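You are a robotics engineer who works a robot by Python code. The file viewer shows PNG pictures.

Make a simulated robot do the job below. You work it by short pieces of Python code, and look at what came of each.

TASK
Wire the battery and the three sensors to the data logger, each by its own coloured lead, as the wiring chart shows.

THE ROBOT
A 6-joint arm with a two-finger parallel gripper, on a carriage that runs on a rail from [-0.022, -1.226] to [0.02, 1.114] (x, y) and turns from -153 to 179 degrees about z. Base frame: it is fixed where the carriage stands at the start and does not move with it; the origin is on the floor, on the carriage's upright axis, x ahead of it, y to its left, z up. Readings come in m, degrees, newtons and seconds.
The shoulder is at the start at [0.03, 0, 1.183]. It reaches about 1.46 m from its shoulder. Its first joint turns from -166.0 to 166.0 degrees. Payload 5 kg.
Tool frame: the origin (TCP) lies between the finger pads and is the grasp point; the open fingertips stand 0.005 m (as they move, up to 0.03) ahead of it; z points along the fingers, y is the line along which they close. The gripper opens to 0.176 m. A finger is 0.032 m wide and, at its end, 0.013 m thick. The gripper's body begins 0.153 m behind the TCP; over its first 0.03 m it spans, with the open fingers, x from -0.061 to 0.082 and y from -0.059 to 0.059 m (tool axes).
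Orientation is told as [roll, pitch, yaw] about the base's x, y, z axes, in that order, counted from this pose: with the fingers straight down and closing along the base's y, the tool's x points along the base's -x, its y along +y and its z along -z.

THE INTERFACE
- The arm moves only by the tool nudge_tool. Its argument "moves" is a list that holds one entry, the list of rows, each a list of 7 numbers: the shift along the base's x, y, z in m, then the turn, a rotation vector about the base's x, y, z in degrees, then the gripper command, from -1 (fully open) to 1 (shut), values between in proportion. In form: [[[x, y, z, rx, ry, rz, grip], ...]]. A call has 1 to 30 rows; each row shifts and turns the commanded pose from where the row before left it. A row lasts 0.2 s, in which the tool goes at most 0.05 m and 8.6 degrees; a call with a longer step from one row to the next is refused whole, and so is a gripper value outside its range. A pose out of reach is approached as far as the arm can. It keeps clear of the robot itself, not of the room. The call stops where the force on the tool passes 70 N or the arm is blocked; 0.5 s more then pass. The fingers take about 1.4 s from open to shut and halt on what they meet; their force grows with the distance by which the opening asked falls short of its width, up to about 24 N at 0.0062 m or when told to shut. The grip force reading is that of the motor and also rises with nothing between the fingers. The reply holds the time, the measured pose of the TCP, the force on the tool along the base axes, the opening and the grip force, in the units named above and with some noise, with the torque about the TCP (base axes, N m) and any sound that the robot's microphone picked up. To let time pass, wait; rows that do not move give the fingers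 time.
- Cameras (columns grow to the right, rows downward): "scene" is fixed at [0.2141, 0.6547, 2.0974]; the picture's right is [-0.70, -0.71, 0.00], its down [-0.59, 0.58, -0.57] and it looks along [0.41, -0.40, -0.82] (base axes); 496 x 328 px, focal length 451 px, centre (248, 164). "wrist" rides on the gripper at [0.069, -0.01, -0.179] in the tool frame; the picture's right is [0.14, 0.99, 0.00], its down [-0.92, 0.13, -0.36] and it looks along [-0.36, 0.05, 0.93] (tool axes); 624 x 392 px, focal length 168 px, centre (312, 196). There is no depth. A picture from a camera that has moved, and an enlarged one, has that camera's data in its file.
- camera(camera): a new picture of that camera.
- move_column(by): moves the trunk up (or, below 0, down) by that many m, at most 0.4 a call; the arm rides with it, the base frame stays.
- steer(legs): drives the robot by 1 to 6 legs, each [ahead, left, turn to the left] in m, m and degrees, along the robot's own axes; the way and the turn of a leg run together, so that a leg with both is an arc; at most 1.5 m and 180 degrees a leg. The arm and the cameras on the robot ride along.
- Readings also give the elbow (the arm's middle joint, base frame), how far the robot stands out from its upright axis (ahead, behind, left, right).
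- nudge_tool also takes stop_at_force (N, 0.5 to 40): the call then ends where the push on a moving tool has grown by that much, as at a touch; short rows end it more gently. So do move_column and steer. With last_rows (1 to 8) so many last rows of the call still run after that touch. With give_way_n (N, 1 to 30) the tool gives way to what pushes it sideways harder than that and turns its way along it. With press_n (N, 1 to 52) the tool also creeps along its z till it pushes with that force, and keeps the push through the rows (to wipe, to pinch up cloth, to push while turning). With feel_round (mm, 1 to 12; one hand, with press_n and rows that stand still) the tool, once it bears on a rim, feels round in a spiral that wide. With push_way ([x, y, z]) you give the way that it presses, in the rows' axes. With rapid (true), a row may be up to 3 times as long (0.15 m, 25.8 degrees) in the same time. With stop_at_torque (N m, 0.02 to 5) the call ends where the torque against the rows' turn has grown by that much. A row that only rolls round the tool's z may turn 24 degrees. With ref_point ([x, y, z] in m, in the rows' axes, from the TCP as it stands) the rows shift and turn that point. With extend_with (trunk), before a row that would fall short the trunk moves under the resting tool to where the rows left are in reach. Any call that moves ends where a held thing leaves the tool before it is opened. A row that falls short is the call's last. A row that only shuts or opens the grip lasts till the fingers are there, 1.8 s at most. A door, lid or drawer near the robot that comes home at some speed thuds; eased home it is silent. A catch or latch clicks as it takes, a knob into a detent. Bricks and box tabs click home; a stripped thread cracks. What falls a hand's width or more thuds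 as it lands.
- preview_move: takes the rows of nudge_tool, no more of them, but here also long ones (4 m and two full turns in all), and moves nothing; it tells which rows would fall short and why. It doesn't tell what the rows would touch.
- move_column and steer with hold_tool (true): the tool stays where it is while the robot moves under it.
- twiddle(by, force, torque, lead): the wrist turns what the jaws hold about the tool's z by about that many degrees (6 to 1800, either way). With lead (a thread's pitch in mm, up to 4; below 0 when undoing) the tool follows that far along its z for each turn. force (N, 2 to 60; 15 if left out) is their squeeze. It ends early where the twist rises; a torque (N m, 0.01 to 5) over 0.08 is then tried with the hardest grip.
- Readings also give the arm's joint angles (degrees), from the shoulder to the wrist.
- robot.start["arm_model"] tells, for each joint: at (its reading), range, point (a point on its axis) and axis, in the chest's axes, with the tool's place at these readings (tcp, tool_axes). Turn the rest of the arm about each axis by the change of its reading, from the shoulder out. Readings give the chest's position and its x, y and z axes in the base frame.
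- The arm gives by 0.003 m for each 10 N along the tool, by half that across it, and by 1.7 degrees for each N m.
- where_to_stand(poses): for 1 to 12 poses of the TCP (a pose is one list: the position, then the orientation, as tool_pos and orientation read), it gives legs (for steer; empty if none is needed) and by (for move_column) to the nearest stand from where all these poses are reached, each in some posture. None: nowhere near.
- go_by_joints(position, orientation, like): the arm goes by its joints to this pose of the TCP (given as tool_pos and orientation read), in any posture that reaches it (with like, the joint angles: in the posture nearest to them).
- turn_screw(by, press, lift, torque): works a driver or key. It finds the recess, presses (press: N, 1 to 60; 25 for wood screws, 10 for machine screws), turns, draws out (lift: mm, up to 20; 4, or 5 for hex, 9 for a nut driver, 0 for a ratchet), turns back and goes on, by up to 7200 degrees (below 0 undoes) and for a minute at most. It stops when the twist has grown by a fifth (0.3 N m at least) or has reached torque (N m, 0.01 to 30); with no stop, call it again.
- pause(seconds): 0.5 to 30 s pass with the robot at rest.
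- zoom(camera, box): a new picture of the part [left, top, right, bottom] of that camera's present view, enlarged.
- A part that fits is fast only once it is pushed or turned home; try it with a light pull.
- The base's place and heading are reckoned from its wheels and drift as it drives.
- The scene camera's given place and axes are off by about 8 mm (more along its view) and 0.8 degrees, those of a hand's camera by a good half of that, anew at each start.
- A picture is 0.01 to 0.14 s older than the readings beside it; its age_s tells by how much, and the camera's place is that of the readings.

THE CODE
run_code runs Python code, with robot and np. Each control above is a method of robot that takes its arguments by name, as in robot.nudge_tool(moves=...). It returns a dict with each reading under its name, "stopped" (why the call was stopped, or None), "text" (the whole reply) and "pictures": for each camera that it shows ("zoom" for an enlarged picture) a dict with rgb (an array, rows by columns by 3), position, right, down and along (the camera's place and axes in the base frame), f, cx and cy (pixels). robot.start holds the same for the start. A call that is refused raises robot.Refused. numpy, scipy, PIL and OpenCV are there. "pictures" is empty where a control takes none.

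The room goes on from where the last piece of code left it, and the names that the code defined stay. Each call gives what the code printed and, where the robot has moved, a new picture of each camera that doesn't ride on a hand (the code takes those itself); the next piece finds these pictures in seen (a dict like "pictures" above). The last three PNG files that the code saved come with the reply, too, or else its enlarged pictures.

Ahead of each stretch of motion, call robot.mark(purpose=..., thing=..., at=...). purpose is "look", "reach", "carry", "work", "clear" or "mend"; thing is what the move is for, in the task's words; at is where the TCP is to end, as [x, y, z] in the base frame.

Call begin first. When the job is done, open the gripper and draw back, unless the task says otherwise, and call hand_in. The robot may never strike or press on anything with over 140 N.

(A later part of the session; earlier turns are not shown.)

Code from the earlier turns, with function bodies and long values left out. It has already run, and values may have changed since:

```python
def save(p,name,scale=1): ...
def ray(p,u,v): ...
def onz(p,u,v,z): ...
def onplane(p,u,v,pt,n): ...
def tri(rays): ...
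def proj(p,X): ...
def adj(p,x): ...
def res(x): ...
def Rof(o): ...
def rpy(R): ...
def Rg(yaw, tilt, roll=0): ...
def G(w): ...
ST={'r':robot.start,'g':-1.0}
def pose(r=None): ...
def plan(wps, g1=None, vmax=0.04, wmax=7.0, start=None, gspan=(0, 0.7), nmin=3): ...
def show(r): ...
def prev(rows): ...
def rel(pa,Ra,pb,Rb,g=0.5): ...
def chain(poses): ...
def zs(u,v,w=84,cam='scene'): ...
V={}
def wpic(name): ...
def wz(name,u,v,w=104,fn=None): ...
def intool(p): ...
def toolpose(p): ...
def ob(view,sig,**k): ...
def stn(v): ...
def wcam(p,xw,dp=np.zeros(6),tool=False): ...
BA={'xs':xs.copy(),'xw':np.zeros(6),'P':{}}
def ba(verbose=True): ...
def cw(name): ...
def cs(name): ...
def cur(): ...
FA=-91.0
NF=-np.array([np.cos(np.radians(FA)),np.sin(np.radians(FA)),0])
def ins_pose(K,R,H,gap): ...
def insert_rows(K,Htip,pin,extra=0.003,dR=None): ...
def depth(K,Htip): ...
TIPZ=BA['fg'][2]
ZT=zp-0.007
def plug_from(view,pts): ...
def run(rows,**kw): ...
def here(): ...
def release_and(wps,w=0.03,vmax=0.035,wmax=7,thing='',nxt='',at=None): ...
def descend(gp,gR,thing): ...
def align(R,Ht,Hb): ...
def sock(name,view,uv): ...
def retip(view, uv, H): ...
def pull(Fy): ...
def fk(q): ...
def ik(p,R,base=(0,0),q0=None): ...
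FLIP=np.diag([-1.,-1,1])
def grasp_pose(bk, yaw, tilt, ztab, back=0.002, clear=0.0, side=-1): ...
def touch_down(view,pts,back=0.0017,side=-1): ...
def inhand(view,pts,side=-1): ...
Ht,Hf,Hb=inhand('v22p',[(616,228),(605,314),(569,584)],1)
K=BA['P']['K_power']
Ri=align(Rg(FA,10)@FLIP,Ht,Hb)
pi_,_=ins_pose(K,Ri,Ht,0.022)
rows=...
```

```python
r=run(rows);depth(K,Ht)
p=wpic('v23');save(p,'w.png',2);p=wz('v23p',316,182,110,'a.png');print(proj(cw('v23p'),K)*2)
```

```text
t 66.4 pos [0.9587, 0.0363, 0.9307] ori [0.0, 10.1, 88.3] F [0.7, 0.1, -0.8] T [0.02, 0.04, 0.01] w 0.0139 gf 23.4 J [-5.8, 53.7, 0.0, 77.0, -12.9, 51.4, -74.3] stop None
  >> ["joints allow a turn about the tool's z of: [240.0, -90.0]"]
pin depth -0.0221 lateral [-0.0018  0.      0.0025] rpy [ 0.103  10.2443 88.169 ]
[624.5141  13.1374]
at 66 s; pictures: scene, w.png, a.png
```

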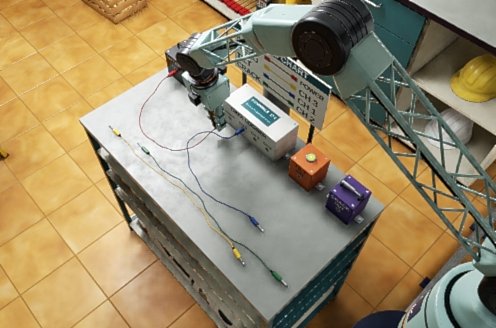

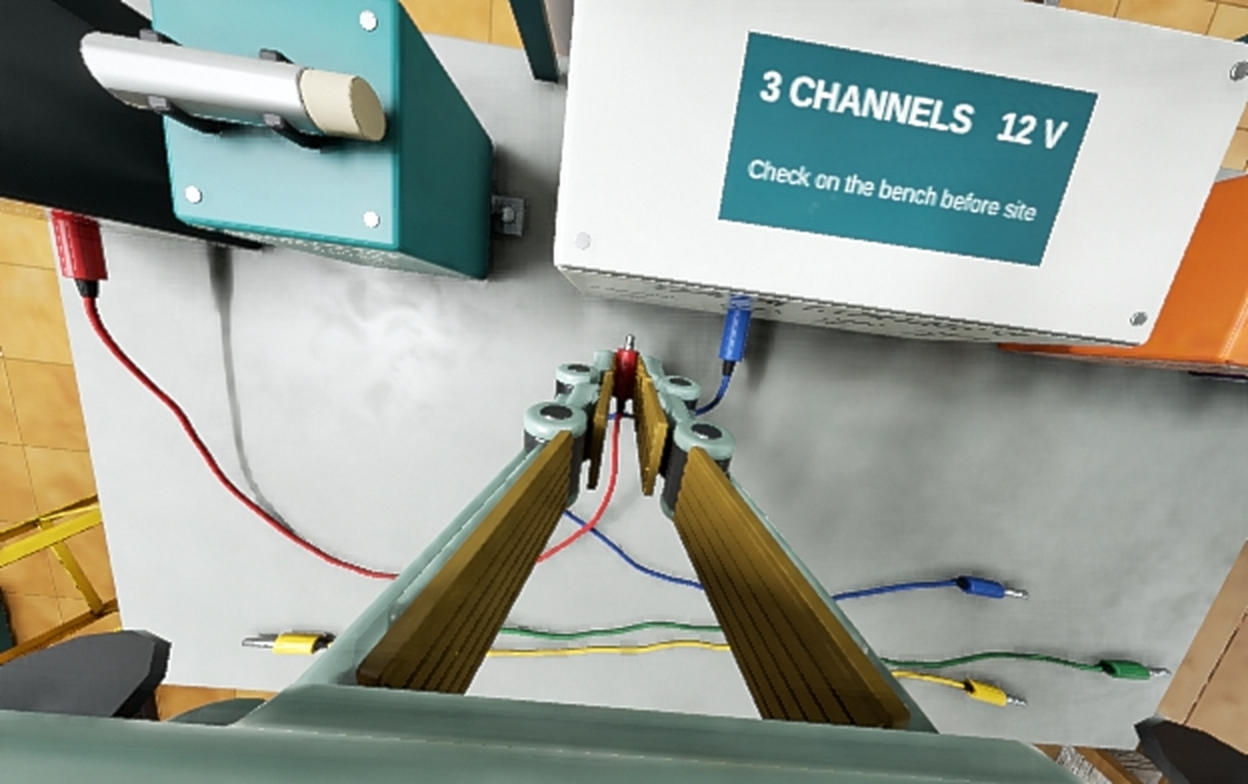

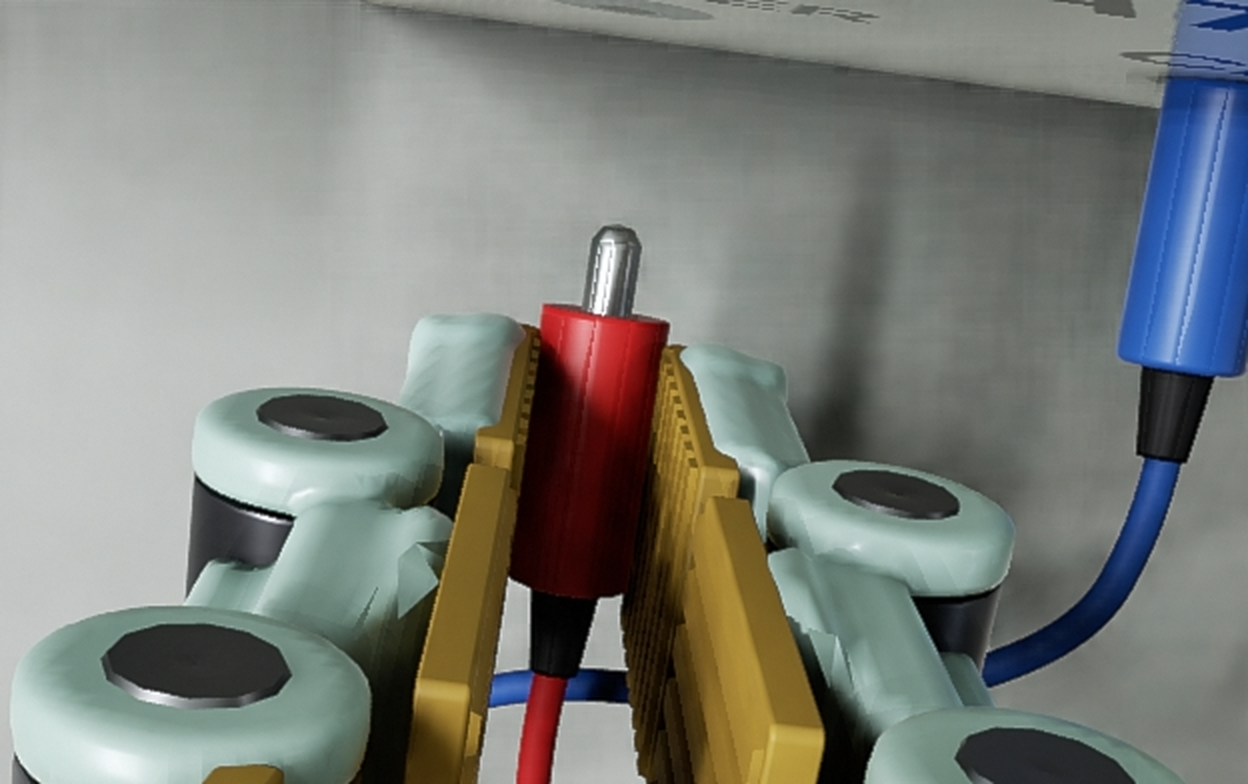

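```python
p=wz('v23q',335,150,104,'a.png');print(proj(cw('v23q'),K)*2,proj(cw('v23q'),BA['P']['K_ch1'])*2)
```

```text
[396.782 374.708] [1038.3579  460.6375]
at 66 s; pictures: a.png
```

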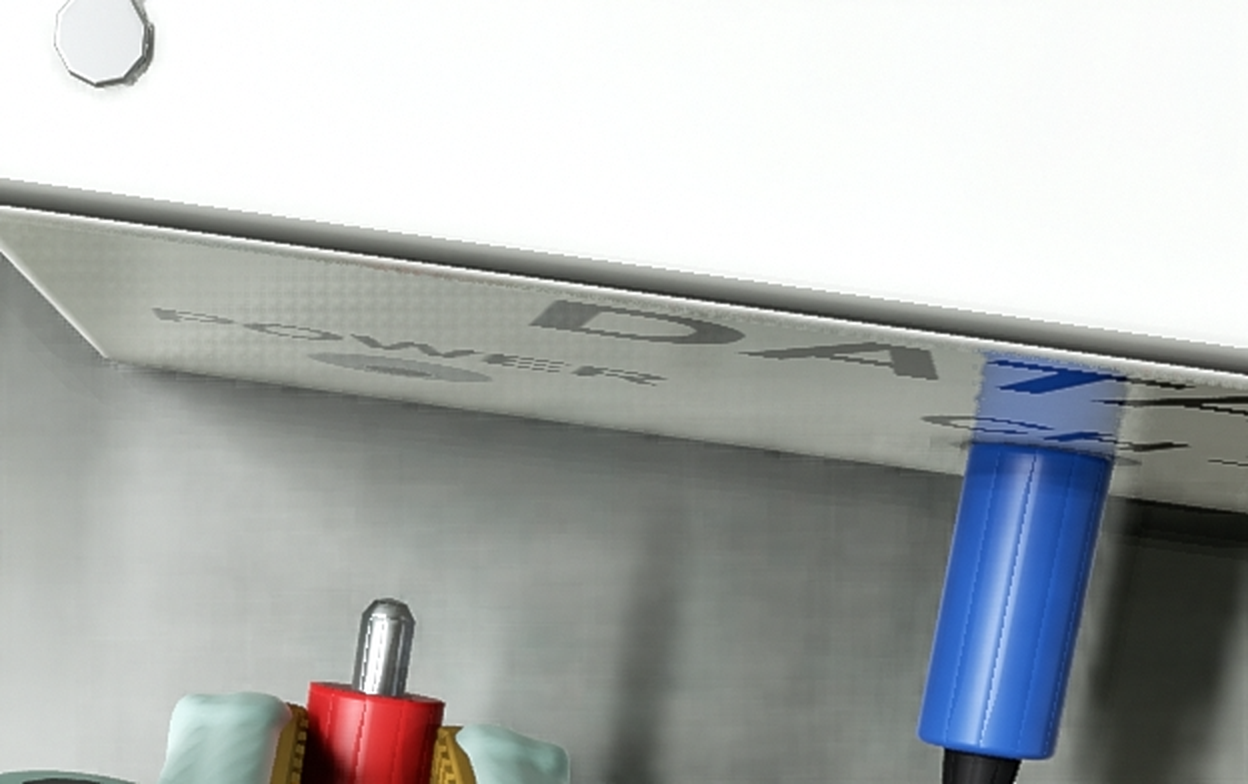

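```python
def sock_top(name,view,uv):
    K0=BA['P']['K_'+name];t=toolpose(V[view])[0];dz=(t[2]-ST['r']['tool_pos'][2])/2
    K=onz(cw(view),uv[0]/2,uv[1]/2,K0[2]+dz);print('socket',K,'map',K0);return K
K=sock_top('power','v23q',(401,367))
robot.mark(purpose='work',thing='red lead, plug into POWER',at=[float(x) for x in ins_pose(K,cur()[1],Hf,0)[0]])
rows=insert_rows(K,Ht,0.009,extra=0.003)
r=run(rows,stop_at_force=8);depth(K,Ht)
p=wz('v24p',316,182,110,'a.png')
```

```text
socket [ 0.9587 -0.0183  0.9055] map [ 0.959  -0.0176  0.9052]
gap 0.0229 lateral [ 0.0015 -0.     -0.0022]
t 69.3 pos [0.9605, 0.009, 0.9309] ori [-0.1, 10.1, 88.2] F [0.1, 1.8, -0.4] T [0.04, 0.0, 0.0] w 0.0135 gf 23.8 J [-4.2, 53.7, 0.0, 77.1, -13.0, 51.0, -75.7] stop stopped in row 12: the force on the tool changed by as much as was asked; the commanded pose now lies on the row's line, as far along as the tool got
  >> ["joints allow a turn about the tool's z of: [240.0, -90.0]", "stopped in row 12: the force on the tool changed by as much as was asked; the commanded pose now lies on the row's line, as far along as the tool got"]
pin depth 0.005 lateral [-0.0003  0.      0.0006] rpy [ 0.0719 10.245  88.1463]
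at 69 s; pictures: scene, a.png
```

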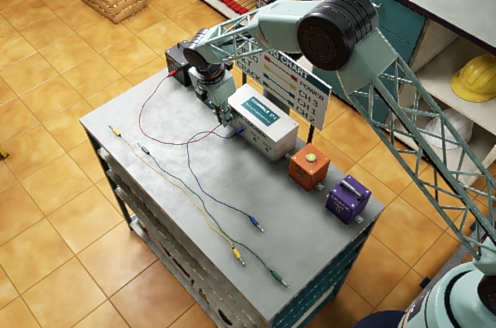

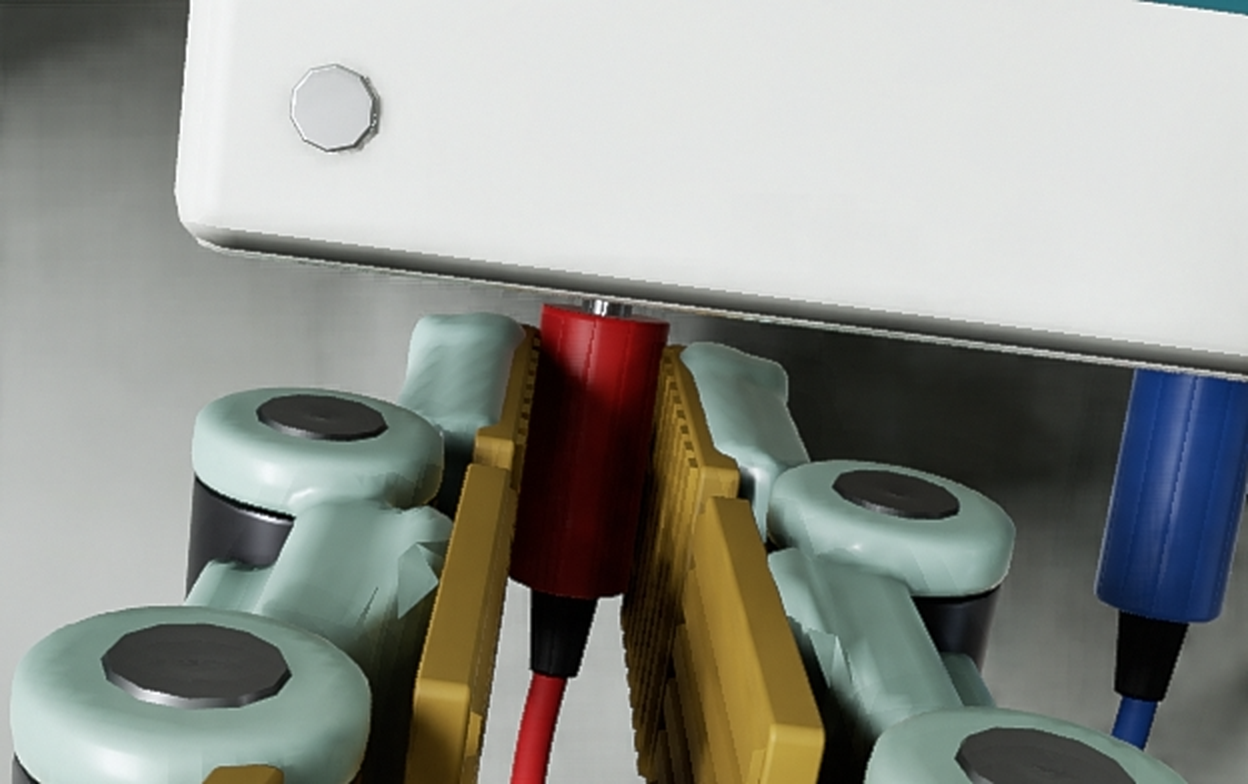

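```python
def push_home(rest):
    n=int(round((rest+0.004)/0.0015))
    r=run([[*map(float,-NF*0.0015),0,0,0,1.0]]*n,stop_at_force=20);depth(K,Ht);return r
def pull():
    F=ST['r']['ft_force'][1];d=0.0025+F*0.0003
    r=run([[*map(float,NF*d/2),0,0,0,1.0]]*2+[[0,0,0,0,0,0,1.0]]*2);depth(K,Ht);return r
r=push_home(0.0045)
if 'snap' in r['text']: r=pull()
p=wz('v25p',316,182,110,'a.png')
V['s25']=zs(252,222,84);save(V['s25'],'b.png',2)
```

```text
t 70.8 pos [0.9595, 0.0037, 0.9303] ori [-0.1, 10.1, 88.3] F [-1.8, 9.9, 1.6] T [0.2, 0.04, 0.0] w 0.0135 gf 23.7 J [-3.8, 53.6, 0.0, 77.4, -13.1, 50.6, -76.0] stop None
  >> ["joints allow a turn about the tool's z of: [240.0, -90.0]", 'heard: snap']
pin depth 0.0084 lateral [-0.0003  0.     -0.0003] rpy [-0.1113 10.1642 88.1561]
t 71.7 pos [0.9597, 0.004, 0.93] ori [0.1, 10.7, 88.2] F [-1.1, -2.9, 3.0] T [-0.13, 0.07, -0.05] w 0.0135 gf 23.7 J [-4.1, 53.8, 0.0, 77.1, -13.7, 51.2, -75.3] stop None
  >> ['mean force: [-1.48, -1.01, 2.26]', "joints allow a turn about the tool's z of: [240.0, -90.0]"]
pin depth 0.0091 lateral [ 0.0008 -0.      0.0002] rpy [ 0.0882 10.7457 88.1098]
at 72 s; pictures: scene, a.png, b.png
```

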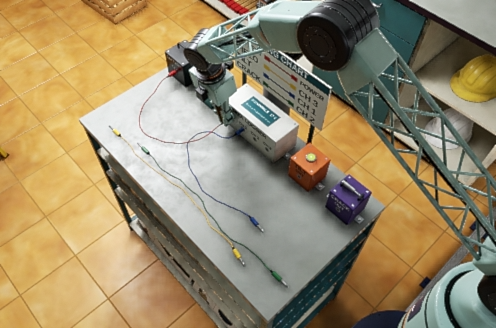

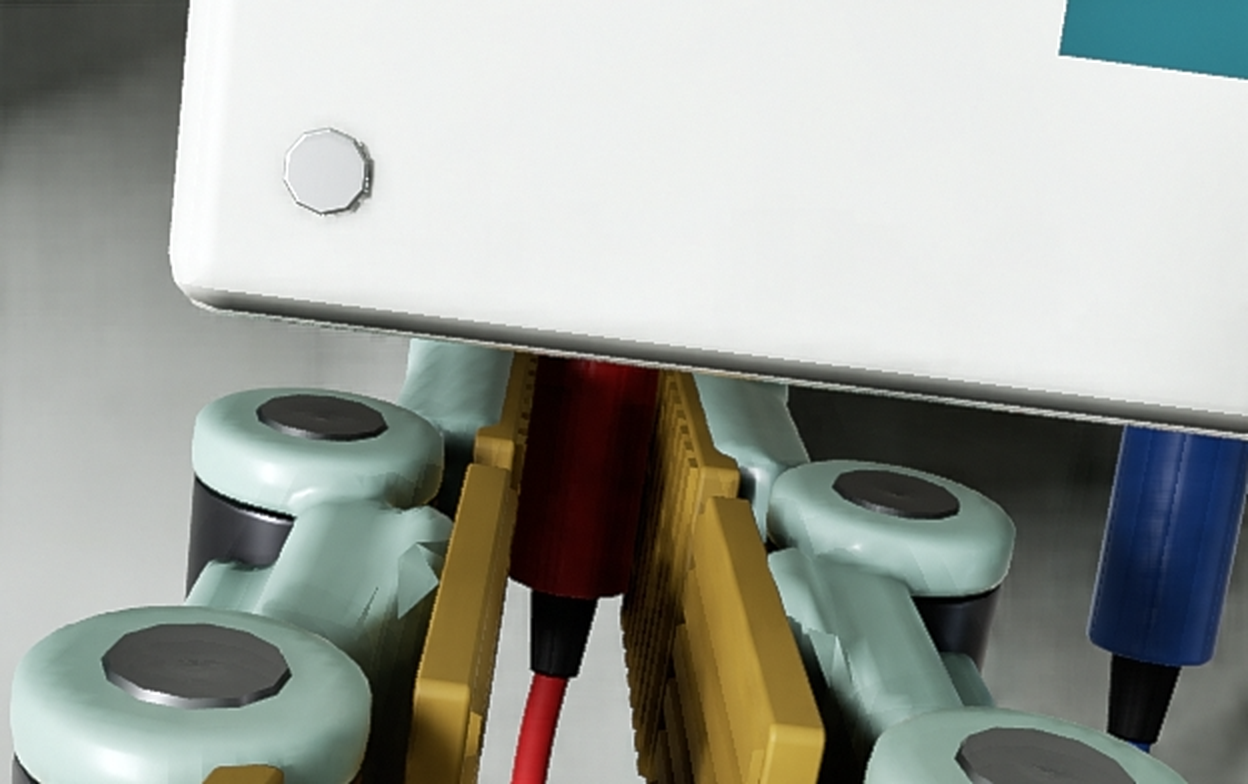

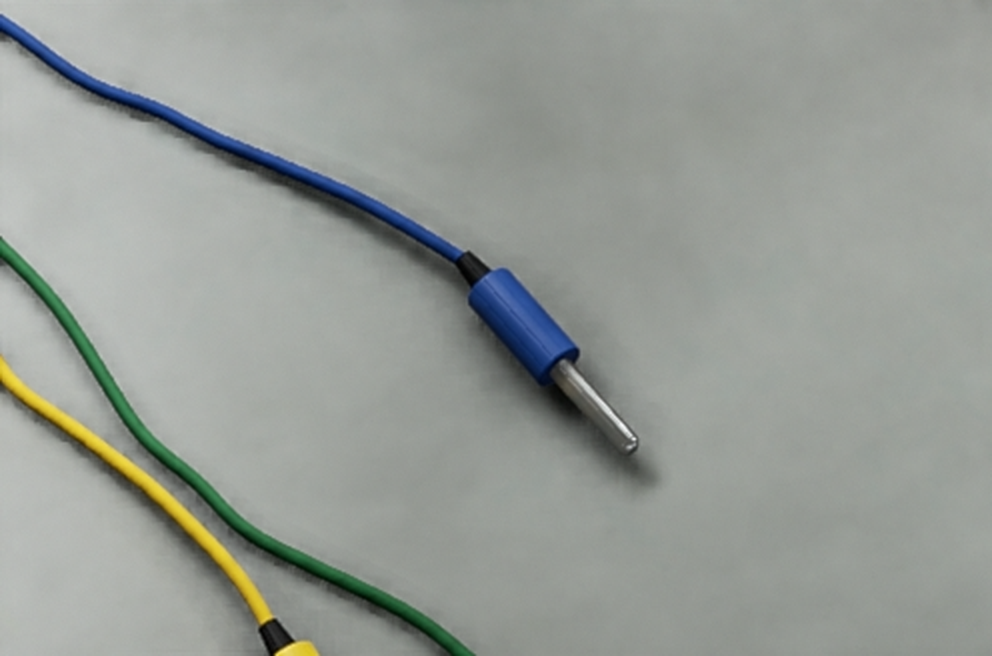

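```python
def pull():
    F=ST['r']['ft_force'][1];d=0.0034+F*0.0003
    r=run([[*map(float,NF*d/2),0,0,0,1.0]]*2+[[0,0,0,0,0,0,1.0]]*2);depth(K,Ht);return r
def release_and(wps,w=0.03,vmax=0.035,wmax=7,thing='',nxt='',at=None):
    t,R=here();t=t+NF*0.0022;up=t-R[:,2]*0.035+NF*0.003
    robot.mark(purpose='clear',thing=thing,at=[float(x) for x in up])
    run([[0,0,0,0,0,0,G(w)]])
    robot.mark(purpose='reach',thing=nxt,at=[float(x) for x in at])
    rows=plan([(up,R)]+wps,start=(t,R),vmax=vmax,wmax=wmax);print(len(rows),'rows')
    return run(rows)
tip,fr,bk,yaw=plug_from('s25',[(633,448),(560,368),(488,287)])
gp,gR=grasp_pose(bk,yaw,10,ZT,0.0035,0,side=1);print(gp,rpy(gR))
wps=[([0.80,0.105,0.985],Rof([0,10,35])),(gp+[0.008,-0.003,0.04],Rof([0,10,yaw-180+3])),(gp+[0,0,0.010],gR)]
r=release_and(wps,thing='red lead',nxt='blue lead, other plug',at=gp)
print(cur()[0]);p=wz('v26p',317,176,120,'a.png');print([proj(cw('v26p'),X)*2 for X in (tip,fr,bk)])
```

```text
tip [0.5868 0.1923 0.8681] front [0.6156 0.1897 0.8681] back [0.645  0.1867 0.8681] pin 0.0289 body 0.0296 yaw 174.6
[0.6377 0.1874 0.8914] [-0.     10.     -5.4328]
t 73.2 pos [0.9596, 0.0041, 0.93] ori [0.1, 10.7, 88.3] F [-0.2, -0.7, -0.5] T [-0.01, -0.02, -0.02] w 0.0301 gf 0.0 J [-4.1, 53.8, 0.0, 77.1, -13.8, 51.1, -75.2] stop None
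  >> ['mean force: [-0.01, -0.76, 0.41]', "joints allow a turn about the tool's z of: [240.0, -90.0]"]
17 rows
t 77.1 pos [0.6386, 0.1865, 0.9024] ori [-0.2, 10.2, -5.7] F [0.0, 0.1, 0.2] T [0.01, 0.04, 0.0] w 0.0301 gf 0.0 J [-15.2, 41.1, 0.0, 115.2, 6.4, 33.4, 15.2] stop None
  >> ["joints allow a turn about the tool's z of: [150.0, -180.0]"]
[0.6375 0.1864 0.902 ]
[array([634.6521, 142.484 ]), array([602.7396, 384.6809]), array([568.7215, 619.3064])]
at 77 s; pictures: scene, a.png
```

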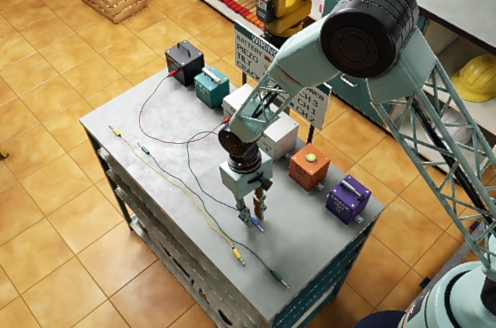

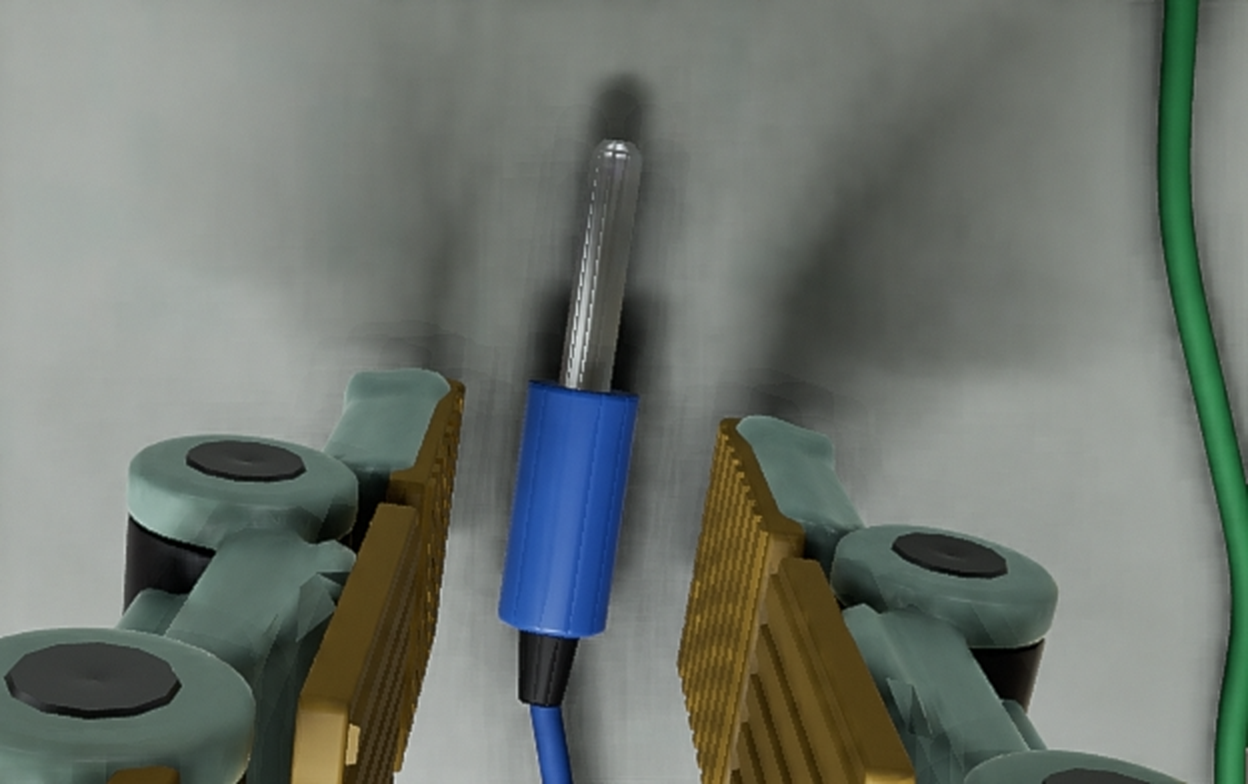

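```python
r=touch_down('v26p',[(618,141),(584,388),(552,622)],back=0.0032,side=1)
if r['stopped']: r=run([[0,0,0,0,0,0,1.0]])
p=wz('v27p',317,176,120,'a.png');print(cur()[0])
```

```text
tip [0.5867 0.1903 0.8681] front [0.6161 0.1875 0.8681] back [0.6455 0.1847 0.8681] pin 0.0295 body 0.0295 yaw 174.5
shift [ 0.0005 -0.001  -0.0106] yaw error 0.3
t 79.0 pos [0.6395, 0.1854, 0.8919] ori [-0.1, 10.2, -5.7] F [0.3, 0.3, 0.2] T [-0.01, -0.01, -0.04] w 0.0301 gf 0.1 J [-15.1, 42.0, 0.0, 115.2, 6.6, 32.6, 14.9] stop stopped in row 7: the force on the tool changed by as much as was asked; the commanded pose now lies on the row's line, as far along as the tool got
  >> ["joints allow a turn about the tool's z of: [150.0, -180.0]", "stopped in row 7: the force on the tool changed by as much as was asked; the commanded pose now lies on the row's line, as far along as the tool got"]
[0.6403 0.1856 0.8916]
t 79.8 pos [0.6395, 0.1854, 0.8919] ori [-0.1, 10.2, -5.7] F [-0.5, 0.1, 0.1] T [0.0, -0.01, 0.01] w 0.0142 gf 23.0 J [-15.1, 42.0, 0.0, 115.2, 6.6, 32.6, 14.9] stop None
  >> ['mean force: [-0.13, -0.09, 0.17]', "joints allow a turn about the tool's z of: [150.0, -180.0]"]
[0.6403 0.1857 0.8916]
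at 80 s; pictures: scene, a.png
```

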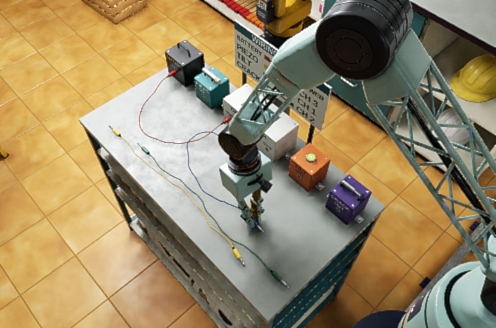

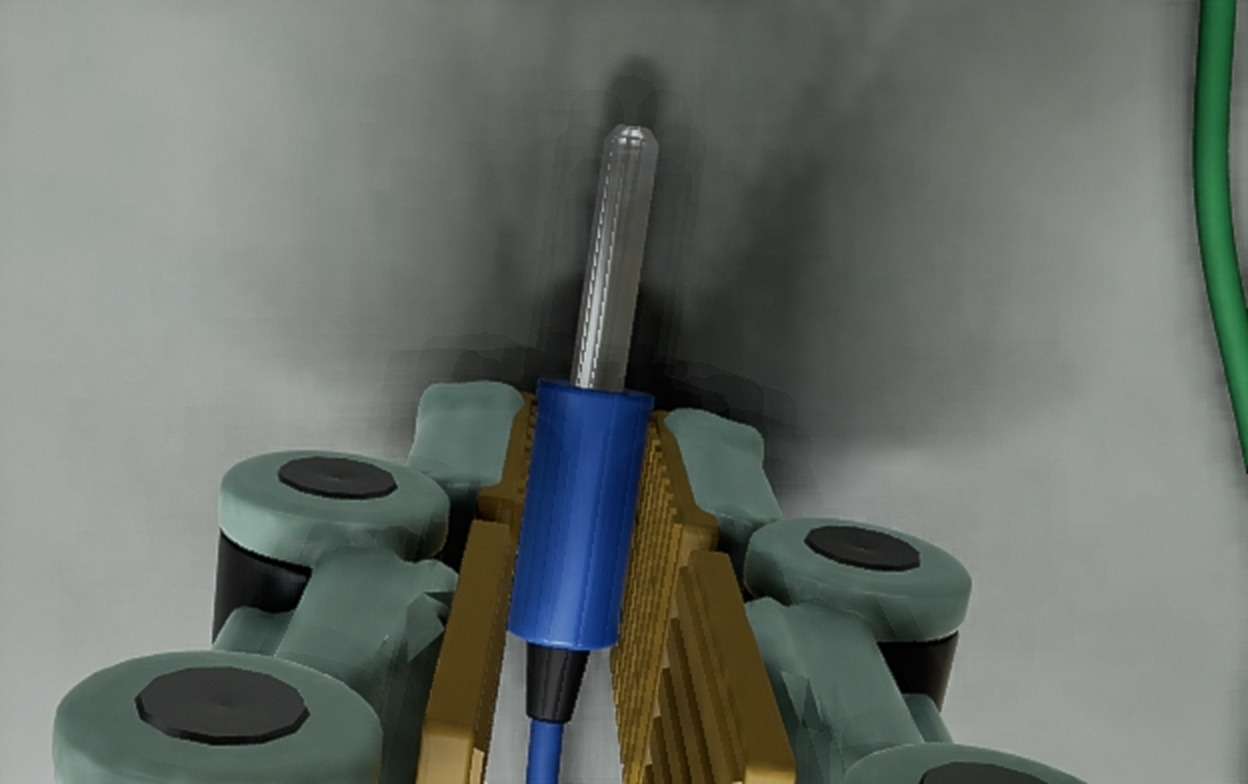

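```python
Ht,Hf,Hb=inhand('v27p',[(633,126),(596,388),(562,636)],1)
K=BA['P']['K_tilt'];Ri=align(Rg(FA,10)@FLIP,Ht,Hb);pi_,_=ins_pose(K,Ri,Ht,0.018);print(pi_,rpy(Ri))
robot.mark(purpose='carry',thing='blue lead, to TILT',at=[float(x) for x in pi_])
rows=plan([([0.641,0.172,0.922],Rg(-176,10)@FLIP),([0.638,0.10,0.933],Rg(-118,10)@FLIP),(pi_,Ri)],start=here(),vmax=0.02,wmax=7);print(len(rows))
r=run(rows);depth(K,Ht)
p=wz('v28p',317,165,130,'a.png');print(proj(cw('v28p'),K)*2,proj(wcam(V['v28p'],BA['xw'],tool=True),Ht)*2)
```

```text
in tool [ 0.047  -0.0002  0.0325] [ 0.0176 -0.0002  0.0272] [-0.0116 -0.      0.0219] pin 0.0298 body 0.0298 skew -0.2 tilt 10.2
[0.6348 0.0584 0.929 ] [-0.0004 10.2236 88.7915]
16
t 83.4 pos [0.6337, 0.0578, 0.9288] ori [-0.1, 10.3, 88.6] F [-0.3, -0.3, 0.0] T [0.02, 0.04, -0.01] w 0.0142 gf 23.4 J [-11.0, 35.6, 0.0, 124.7, -25.7, 23.9, -53.6] stop None
  >> ["joints allow a turn about the tool's z of: [220.0, -120.0]"]
pin depth -0.0166 lateral [-0.0021  0.     -0.0002] rpy [-0.1552 10.4037 88.6008]
[634.7538 108.6845] [632.3195 251.9695]
at 83 s; pictures: scene, a.png
```

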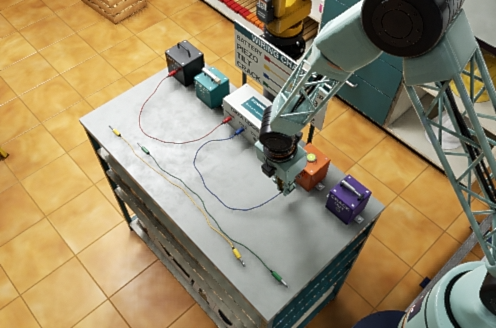

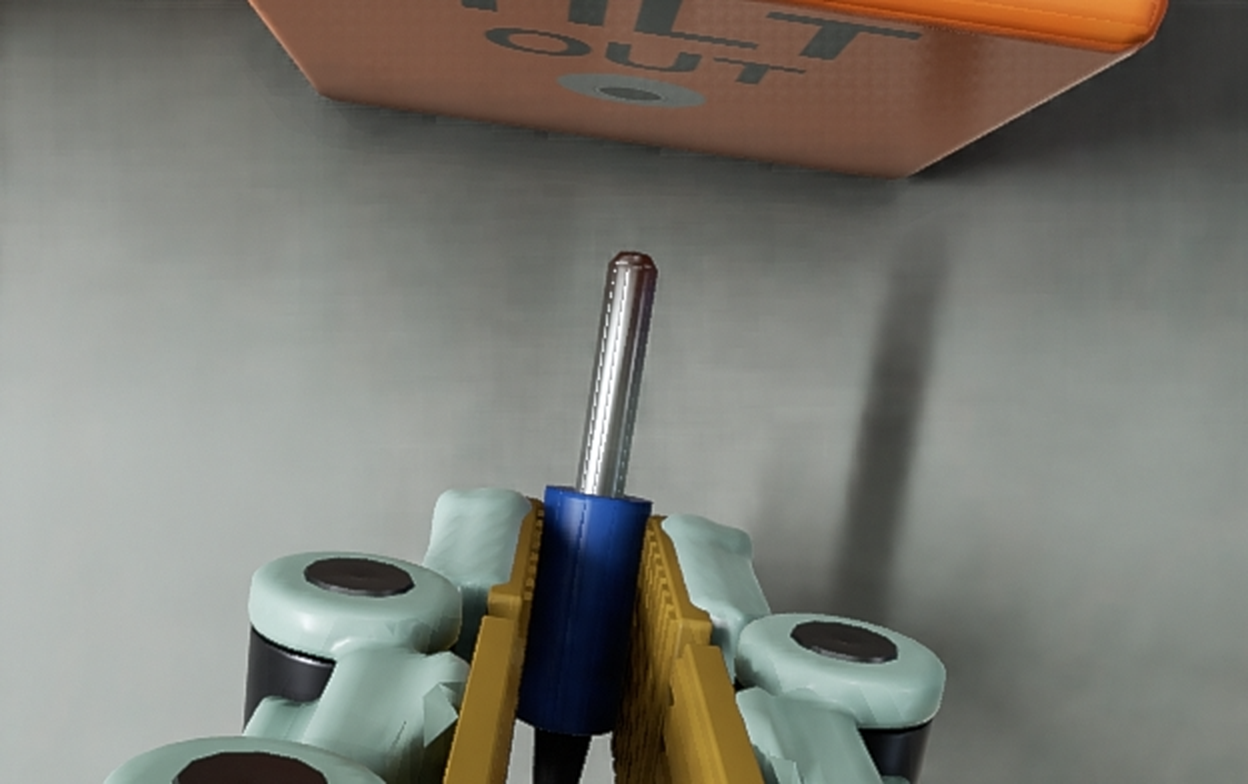

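```python
K=sock_top('tilt','v28p',(630,93));Ht=retip('v28p',(634,252),Ht)
robot.mark(purpose='work',thing='blue lead, plug into TILT',at=[float(x) for x in ins_pose(K,cur()[1],Hf,0)[0]])
r=run(insert_rows(K,Ht,0.030,extra=0.003),stop_at_force=8);depth(K,Ht)
p=wz('v29p',317,176,120,'a.png')
```

```text
socket [ 0.6344 -0.0133  0.9052] map [ 0.6337 -0.0116  0.9053]
tip moved in hand [ 0.      0.0002 -0.    ]
gap 0.0183 lateral [ 0.0031 -0.0001  0.0001]
t 87.0 pos [0.6366, 0.0197, 0.9289] ori [0.0, 10.4, 88.6] F [0.0, -0.6, 0.6] T [-0.06, -0.06, 0.03] w 0.0142 gf 23.3 J [-7.6, 35.5, 0.0, 125.1, -26.8, 23.3, -55.9] stop stopped in row 16: the force on the tool changed by as much as was asked; the commanded pose now lies on the row's line, as far along as the tool got
  >> ["joints allow a turn about the tool's z of: [230.0, -110.0]", "stopped in row 16: the force on the tool changed by as much as was asked; the commanded pose now lies on the row's line, as far along as the tool got"]
pin depth 0.0183 lateral [-0.0005  0.      0.0008] rpy [-0.059  10.4996 88.4545]
at 87 s; pictures: scene, a.png
```

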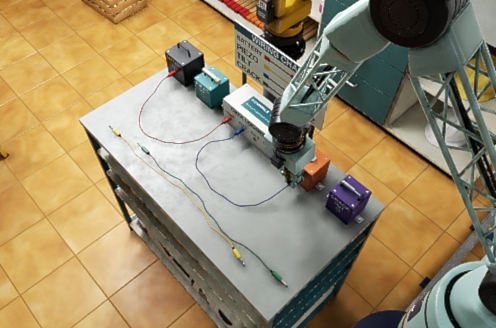

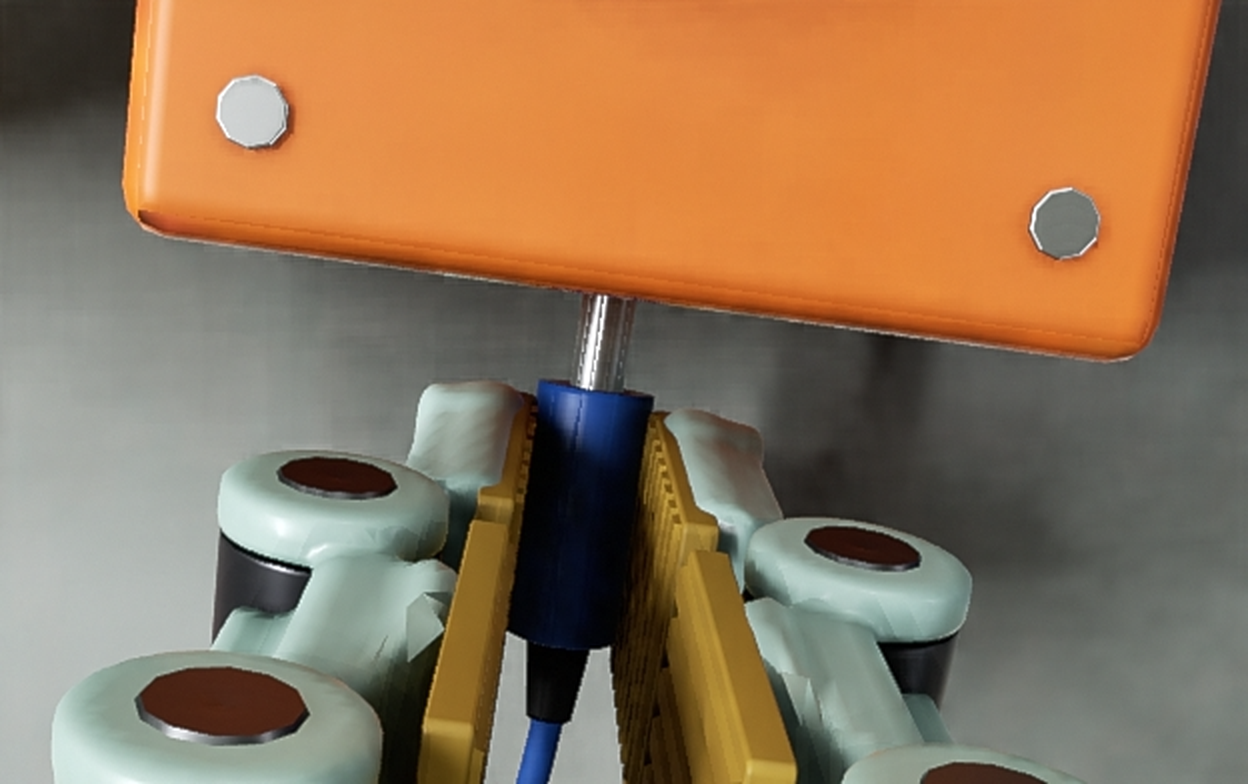

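```python
r=push_home(0.0112)
if 'snap' in r['text']: r=pull()
V['s30g']=zs(276,276,70);save(V['s30g'],'a.png',2)
V['s30w']=zs(205,190,240);save(V['s30w'],'b.png',2)
```

```text
t 89.3 pos [0.636, 0.0109, 0.9293] ori [0.0, 10.0, 88.5] F [-1.3, 8.9, -0.8] T [0.26, 0.01, -0.02] w 0.0142 gf 22.9 J [-6.3, 35.4, 0.0, 125.4, -26.4, 22.7, -57.5] stop None
  >> ["joints allow a turn about the tool's z of: [230.0, -110.0]", 'heard: snap']
pin depth 0.029 lateral [-0.0006  0.      0.0003] rpy [-0.1109  9.9975 88.4183]
t 90.2 pos [0.6361, 0.0112, 0.9288] ori [-0.1, 10.7, 88.4] F [-1.3, -8.3, -0.2] T [-0.17, -0.02, 0.01] w 0.0142 gf 23.8 J [-6.8, 35.5, 0.0, 125.2, -28.0, 23.2, -55.5] stop None
  >> ['mean force: [-0.82, -6.22, 0.08]', "joints allow a turn about the tool's z of: [230.0, -110.0]"]
pin depth 0.0288 lateral [-0.0011  0.      0.0015] rpy [-0.0632 10.7332 88.3494]
at 90 s; pictures: scene, a.png, b.png
```

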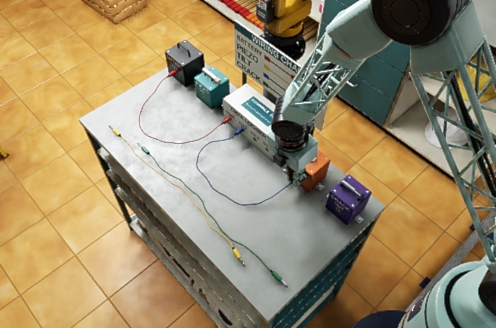

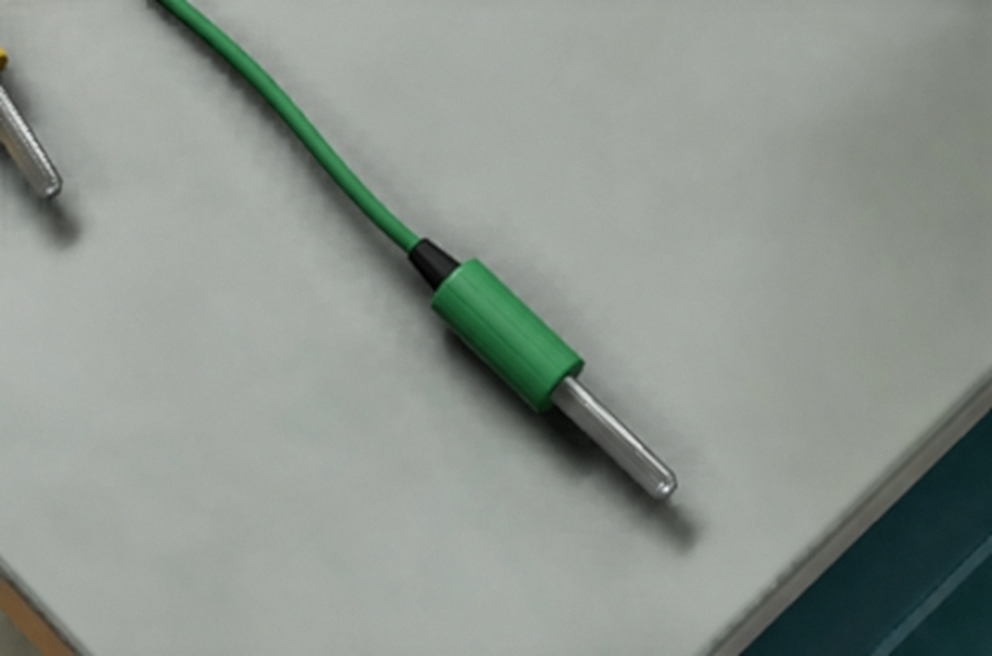

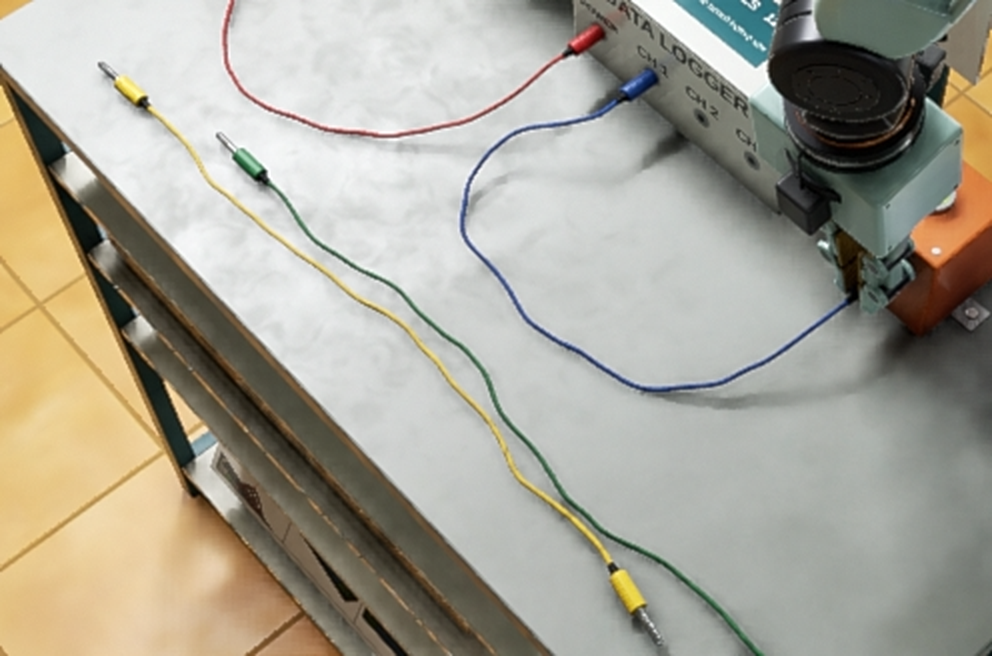

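```python
V['s30f']=zs(143,152,64);save(V['s30f'],'a.png',2)
tipn,frn,bkn,yawn=plug_from('s30g',[(668,492),(561,386),(456,283)])
```

```text
tip [0.4201 0.2638 0.8681] front [0.4495 0.2633 0.8681] back [0.4788 0.263  0.8681] pin 0.0294 body 0.0293 yaw 179.2
at 90 s; pictures: a.png
```

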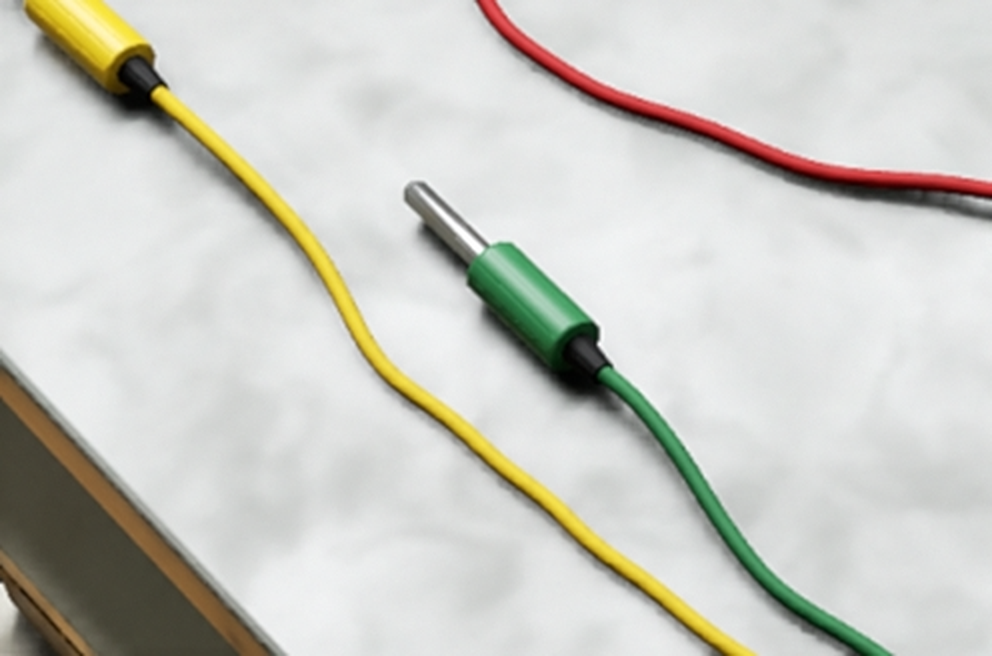

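```python
tip,fr,bk,yaw=plug_from('s30f',[(412,188),(491,266),(575,346)])
print('yellow',[onz(cs('s30f'),u/2,v/2,0.863) for u,v in[(385,370),(450,420),(540,495),(600,550)]])
gp,gR=grasp_pose(bk,yaw,13,ZT,0.0028,0,side=-1);print(gp,rpy(gR))
wps=[([0.80,0.16,0.99],Rof([0,-2,45])),(gp+[-0.012,-0.004,0.04],Rof([0,-12,yaw+3])),(gp+[0,0,0.010],gR)]
r=release_and(wps,thing='blue lead',nxt='green lead, far plug',at=gp)
print(cur()[0]);p=wz('v31p',314,205,110,'a.png');print([proj(cw('v31p'),X)*2 for X in (tip,fr,bk)])
```

```text
tip [1.1188 0.2642 0.8681] front [1.0896 0.2645 0.8681] back [1.0597 0.2644 0.8681] pin 0.0292 body 0.0299 yaw -0.2
yellow [array([1.0864, 0.2964, 0.863 ]), array([1.066 , 0.2942, 0.863 ]), array([1.0368, 0.2921, 0.863 ]), array([1.0165, 0.2915, 0.863 ])]
[1.0662 0.2644 0.892 ] [  0.    -13.     -0.197]
t 91.8 pos [0.636, 0.011, 0.9288] ori [-0.1, 10.8, 88.6] F [0.0, 0.5, 0.3] T [-0.03, 0.01, 0.02] w 0.0296 gf 0.1 J [-6.8, 35.5, 0.0, 125.3, -28.1, 23.1, -55.5] stop None
  >> ['mean force: [-0.17, 0.06, 0.37]', "joints allow a turn about the tool's z of: [230.0, -110.0]"]
19 rows
t 96.1 pos [1.0696, 0.2649, 0.9006] ori [-0.1, -12.7, 0.0] F [-0.2, 0.5, -0.4] T [0.03, 0.0, 0.01] w 0.0296 gf 0.1 J [-15.3, 61.0, 0.0, 64.0, -5.0, 42.8, 18.7] stop None
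  >> ["joints allow a turn about the tool's z of: [150.0, -190.0]"]
[1.0686 0.2657 0.9004]
[array([545.6739, 485.9094]), array([579.1328, 295.6465]), array([614.5822,  69.0789])]
at 96 s; pictures: scene, a.png
```

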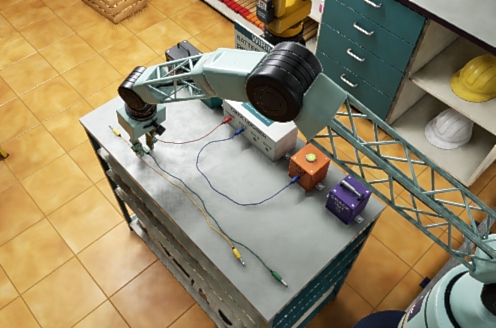

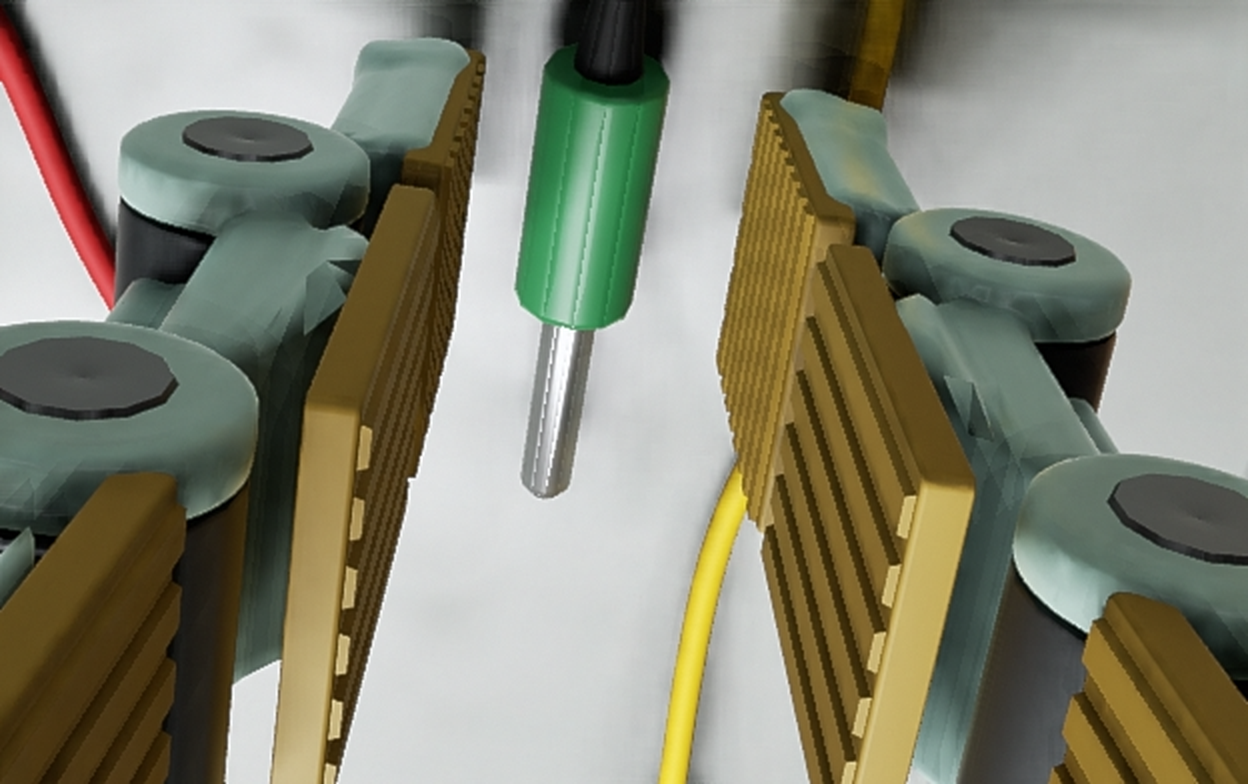

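```python
def touch_down(view,pts,back=0.0017,side=-1,w=None):
    tip,fr,bk,yaw=plug_from(view,pts);t,R=cur()
    d=np.array([np.cos(np.radians(yaw)),np.sin(np.radians(yaw)),0])
    corner=np.array([bk[0],bk[1],ZT])-d*back;dd=corner-(t+R@[-side*0.016,0,TIPZ])
    a=R[:,0]*side;dy=(yaw-np.degrees(np.arctan2(a[1],a[0]))+180)%360-180;print('shift',dd,'yaw error',round(dy,1))
    g=ST['g'] if w is None else G(w);h=-dd[2]-0.0025;n=max(3 if w else 2,int(np.ceil(np.linalg.norm([dd[0],dd[1],h])/0.003)))
    rows=[[dd[0]/n,dd[1]/n,-h/n,0,0,0,g]]*n+[[0,0,-0.001,0,0,0,g]]*7
    r=run(rows,stop_at_force=3);print(cur()[0]);return r
r=touch_down('v31p',[(545,486),(574,296),(606,73)],back=0.0026,side=-1,w=0.022)
p=wz('v32p',314,205,110,'a.png')
```

```text
tip [1.1188 0.2641 0.8681] front [1.0898 0.2639 0.8681] back [1.0603 0.2635 0.8681] pin 0.0291 body 0.0295 yaw 0.6
shift [-0.0014 -0.0021 -0.0085] yaw error 0.6
t 98.3 pos [1.0657, 0.2623, 0.8919] ori [0.0, -12.6, -0.5] F [-0.8, -0.1, -0.1] T [0.01, 0.03, 0.0] w 0.0216 gf 0.1 J [-15.3, 61.3, 0.0, 64.6, -5.2, 42.0, 19.3] stop stopped in row 9: the force on the tool changed by as much as was asked; the commanded pose now lies on the row's line, as far along as the tool got
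  >> ["joints allow a turn about the tool's z of: [150.0, -190.0]", "stopped in row 9: the force on the tool changed by as much as was asked; the commanded pose now lies on the row's line, as far along as the tool got"]
[1.0668 0.263  0.8918]
at 98 s; pictures: scene, a.png
```

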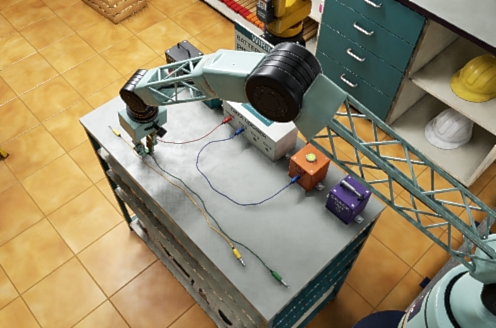

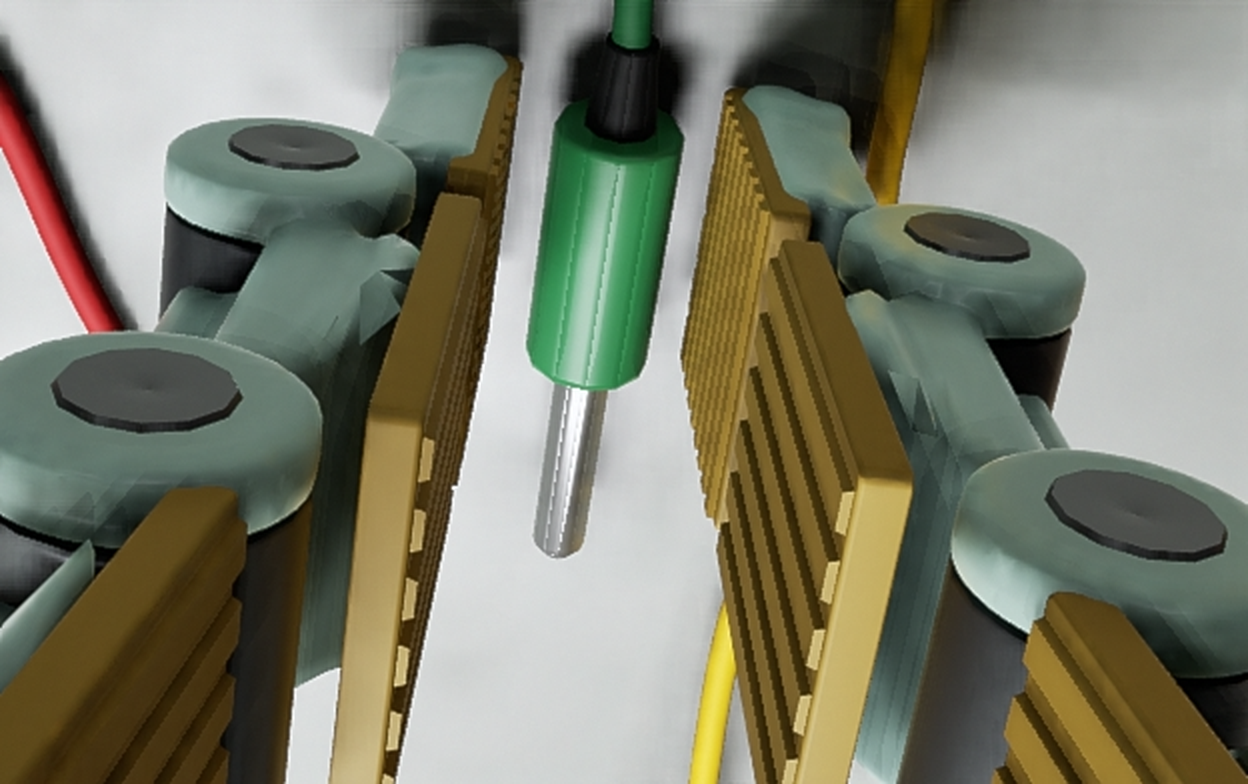

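```python
r=run([[0,0,0,0,0,0,1.0]])
p=wz('v33p',314,205,110,'a.png');print(cur()[0])
```

```text
t 99.1 pos [1.0657, 0.2623, 0.8918] ori [0.0, -12.6, -0.5] F [0.3, -0.5, -0.4] T [-0.02, -0.02, 0.04] w 0.0138 gf 23.4 J [-15.3, 61.3, 0.0, 64.6, -5.2, 42.0, 19.3] stop None
  >> ['mean force: [0.04, 0.18, 0.23]', "joints allow a turn about the tool's z of: [150.0, -190.0]"]
[1.0668 0.263  0.8917]
at 99 s; pictures: scene, a.png
```

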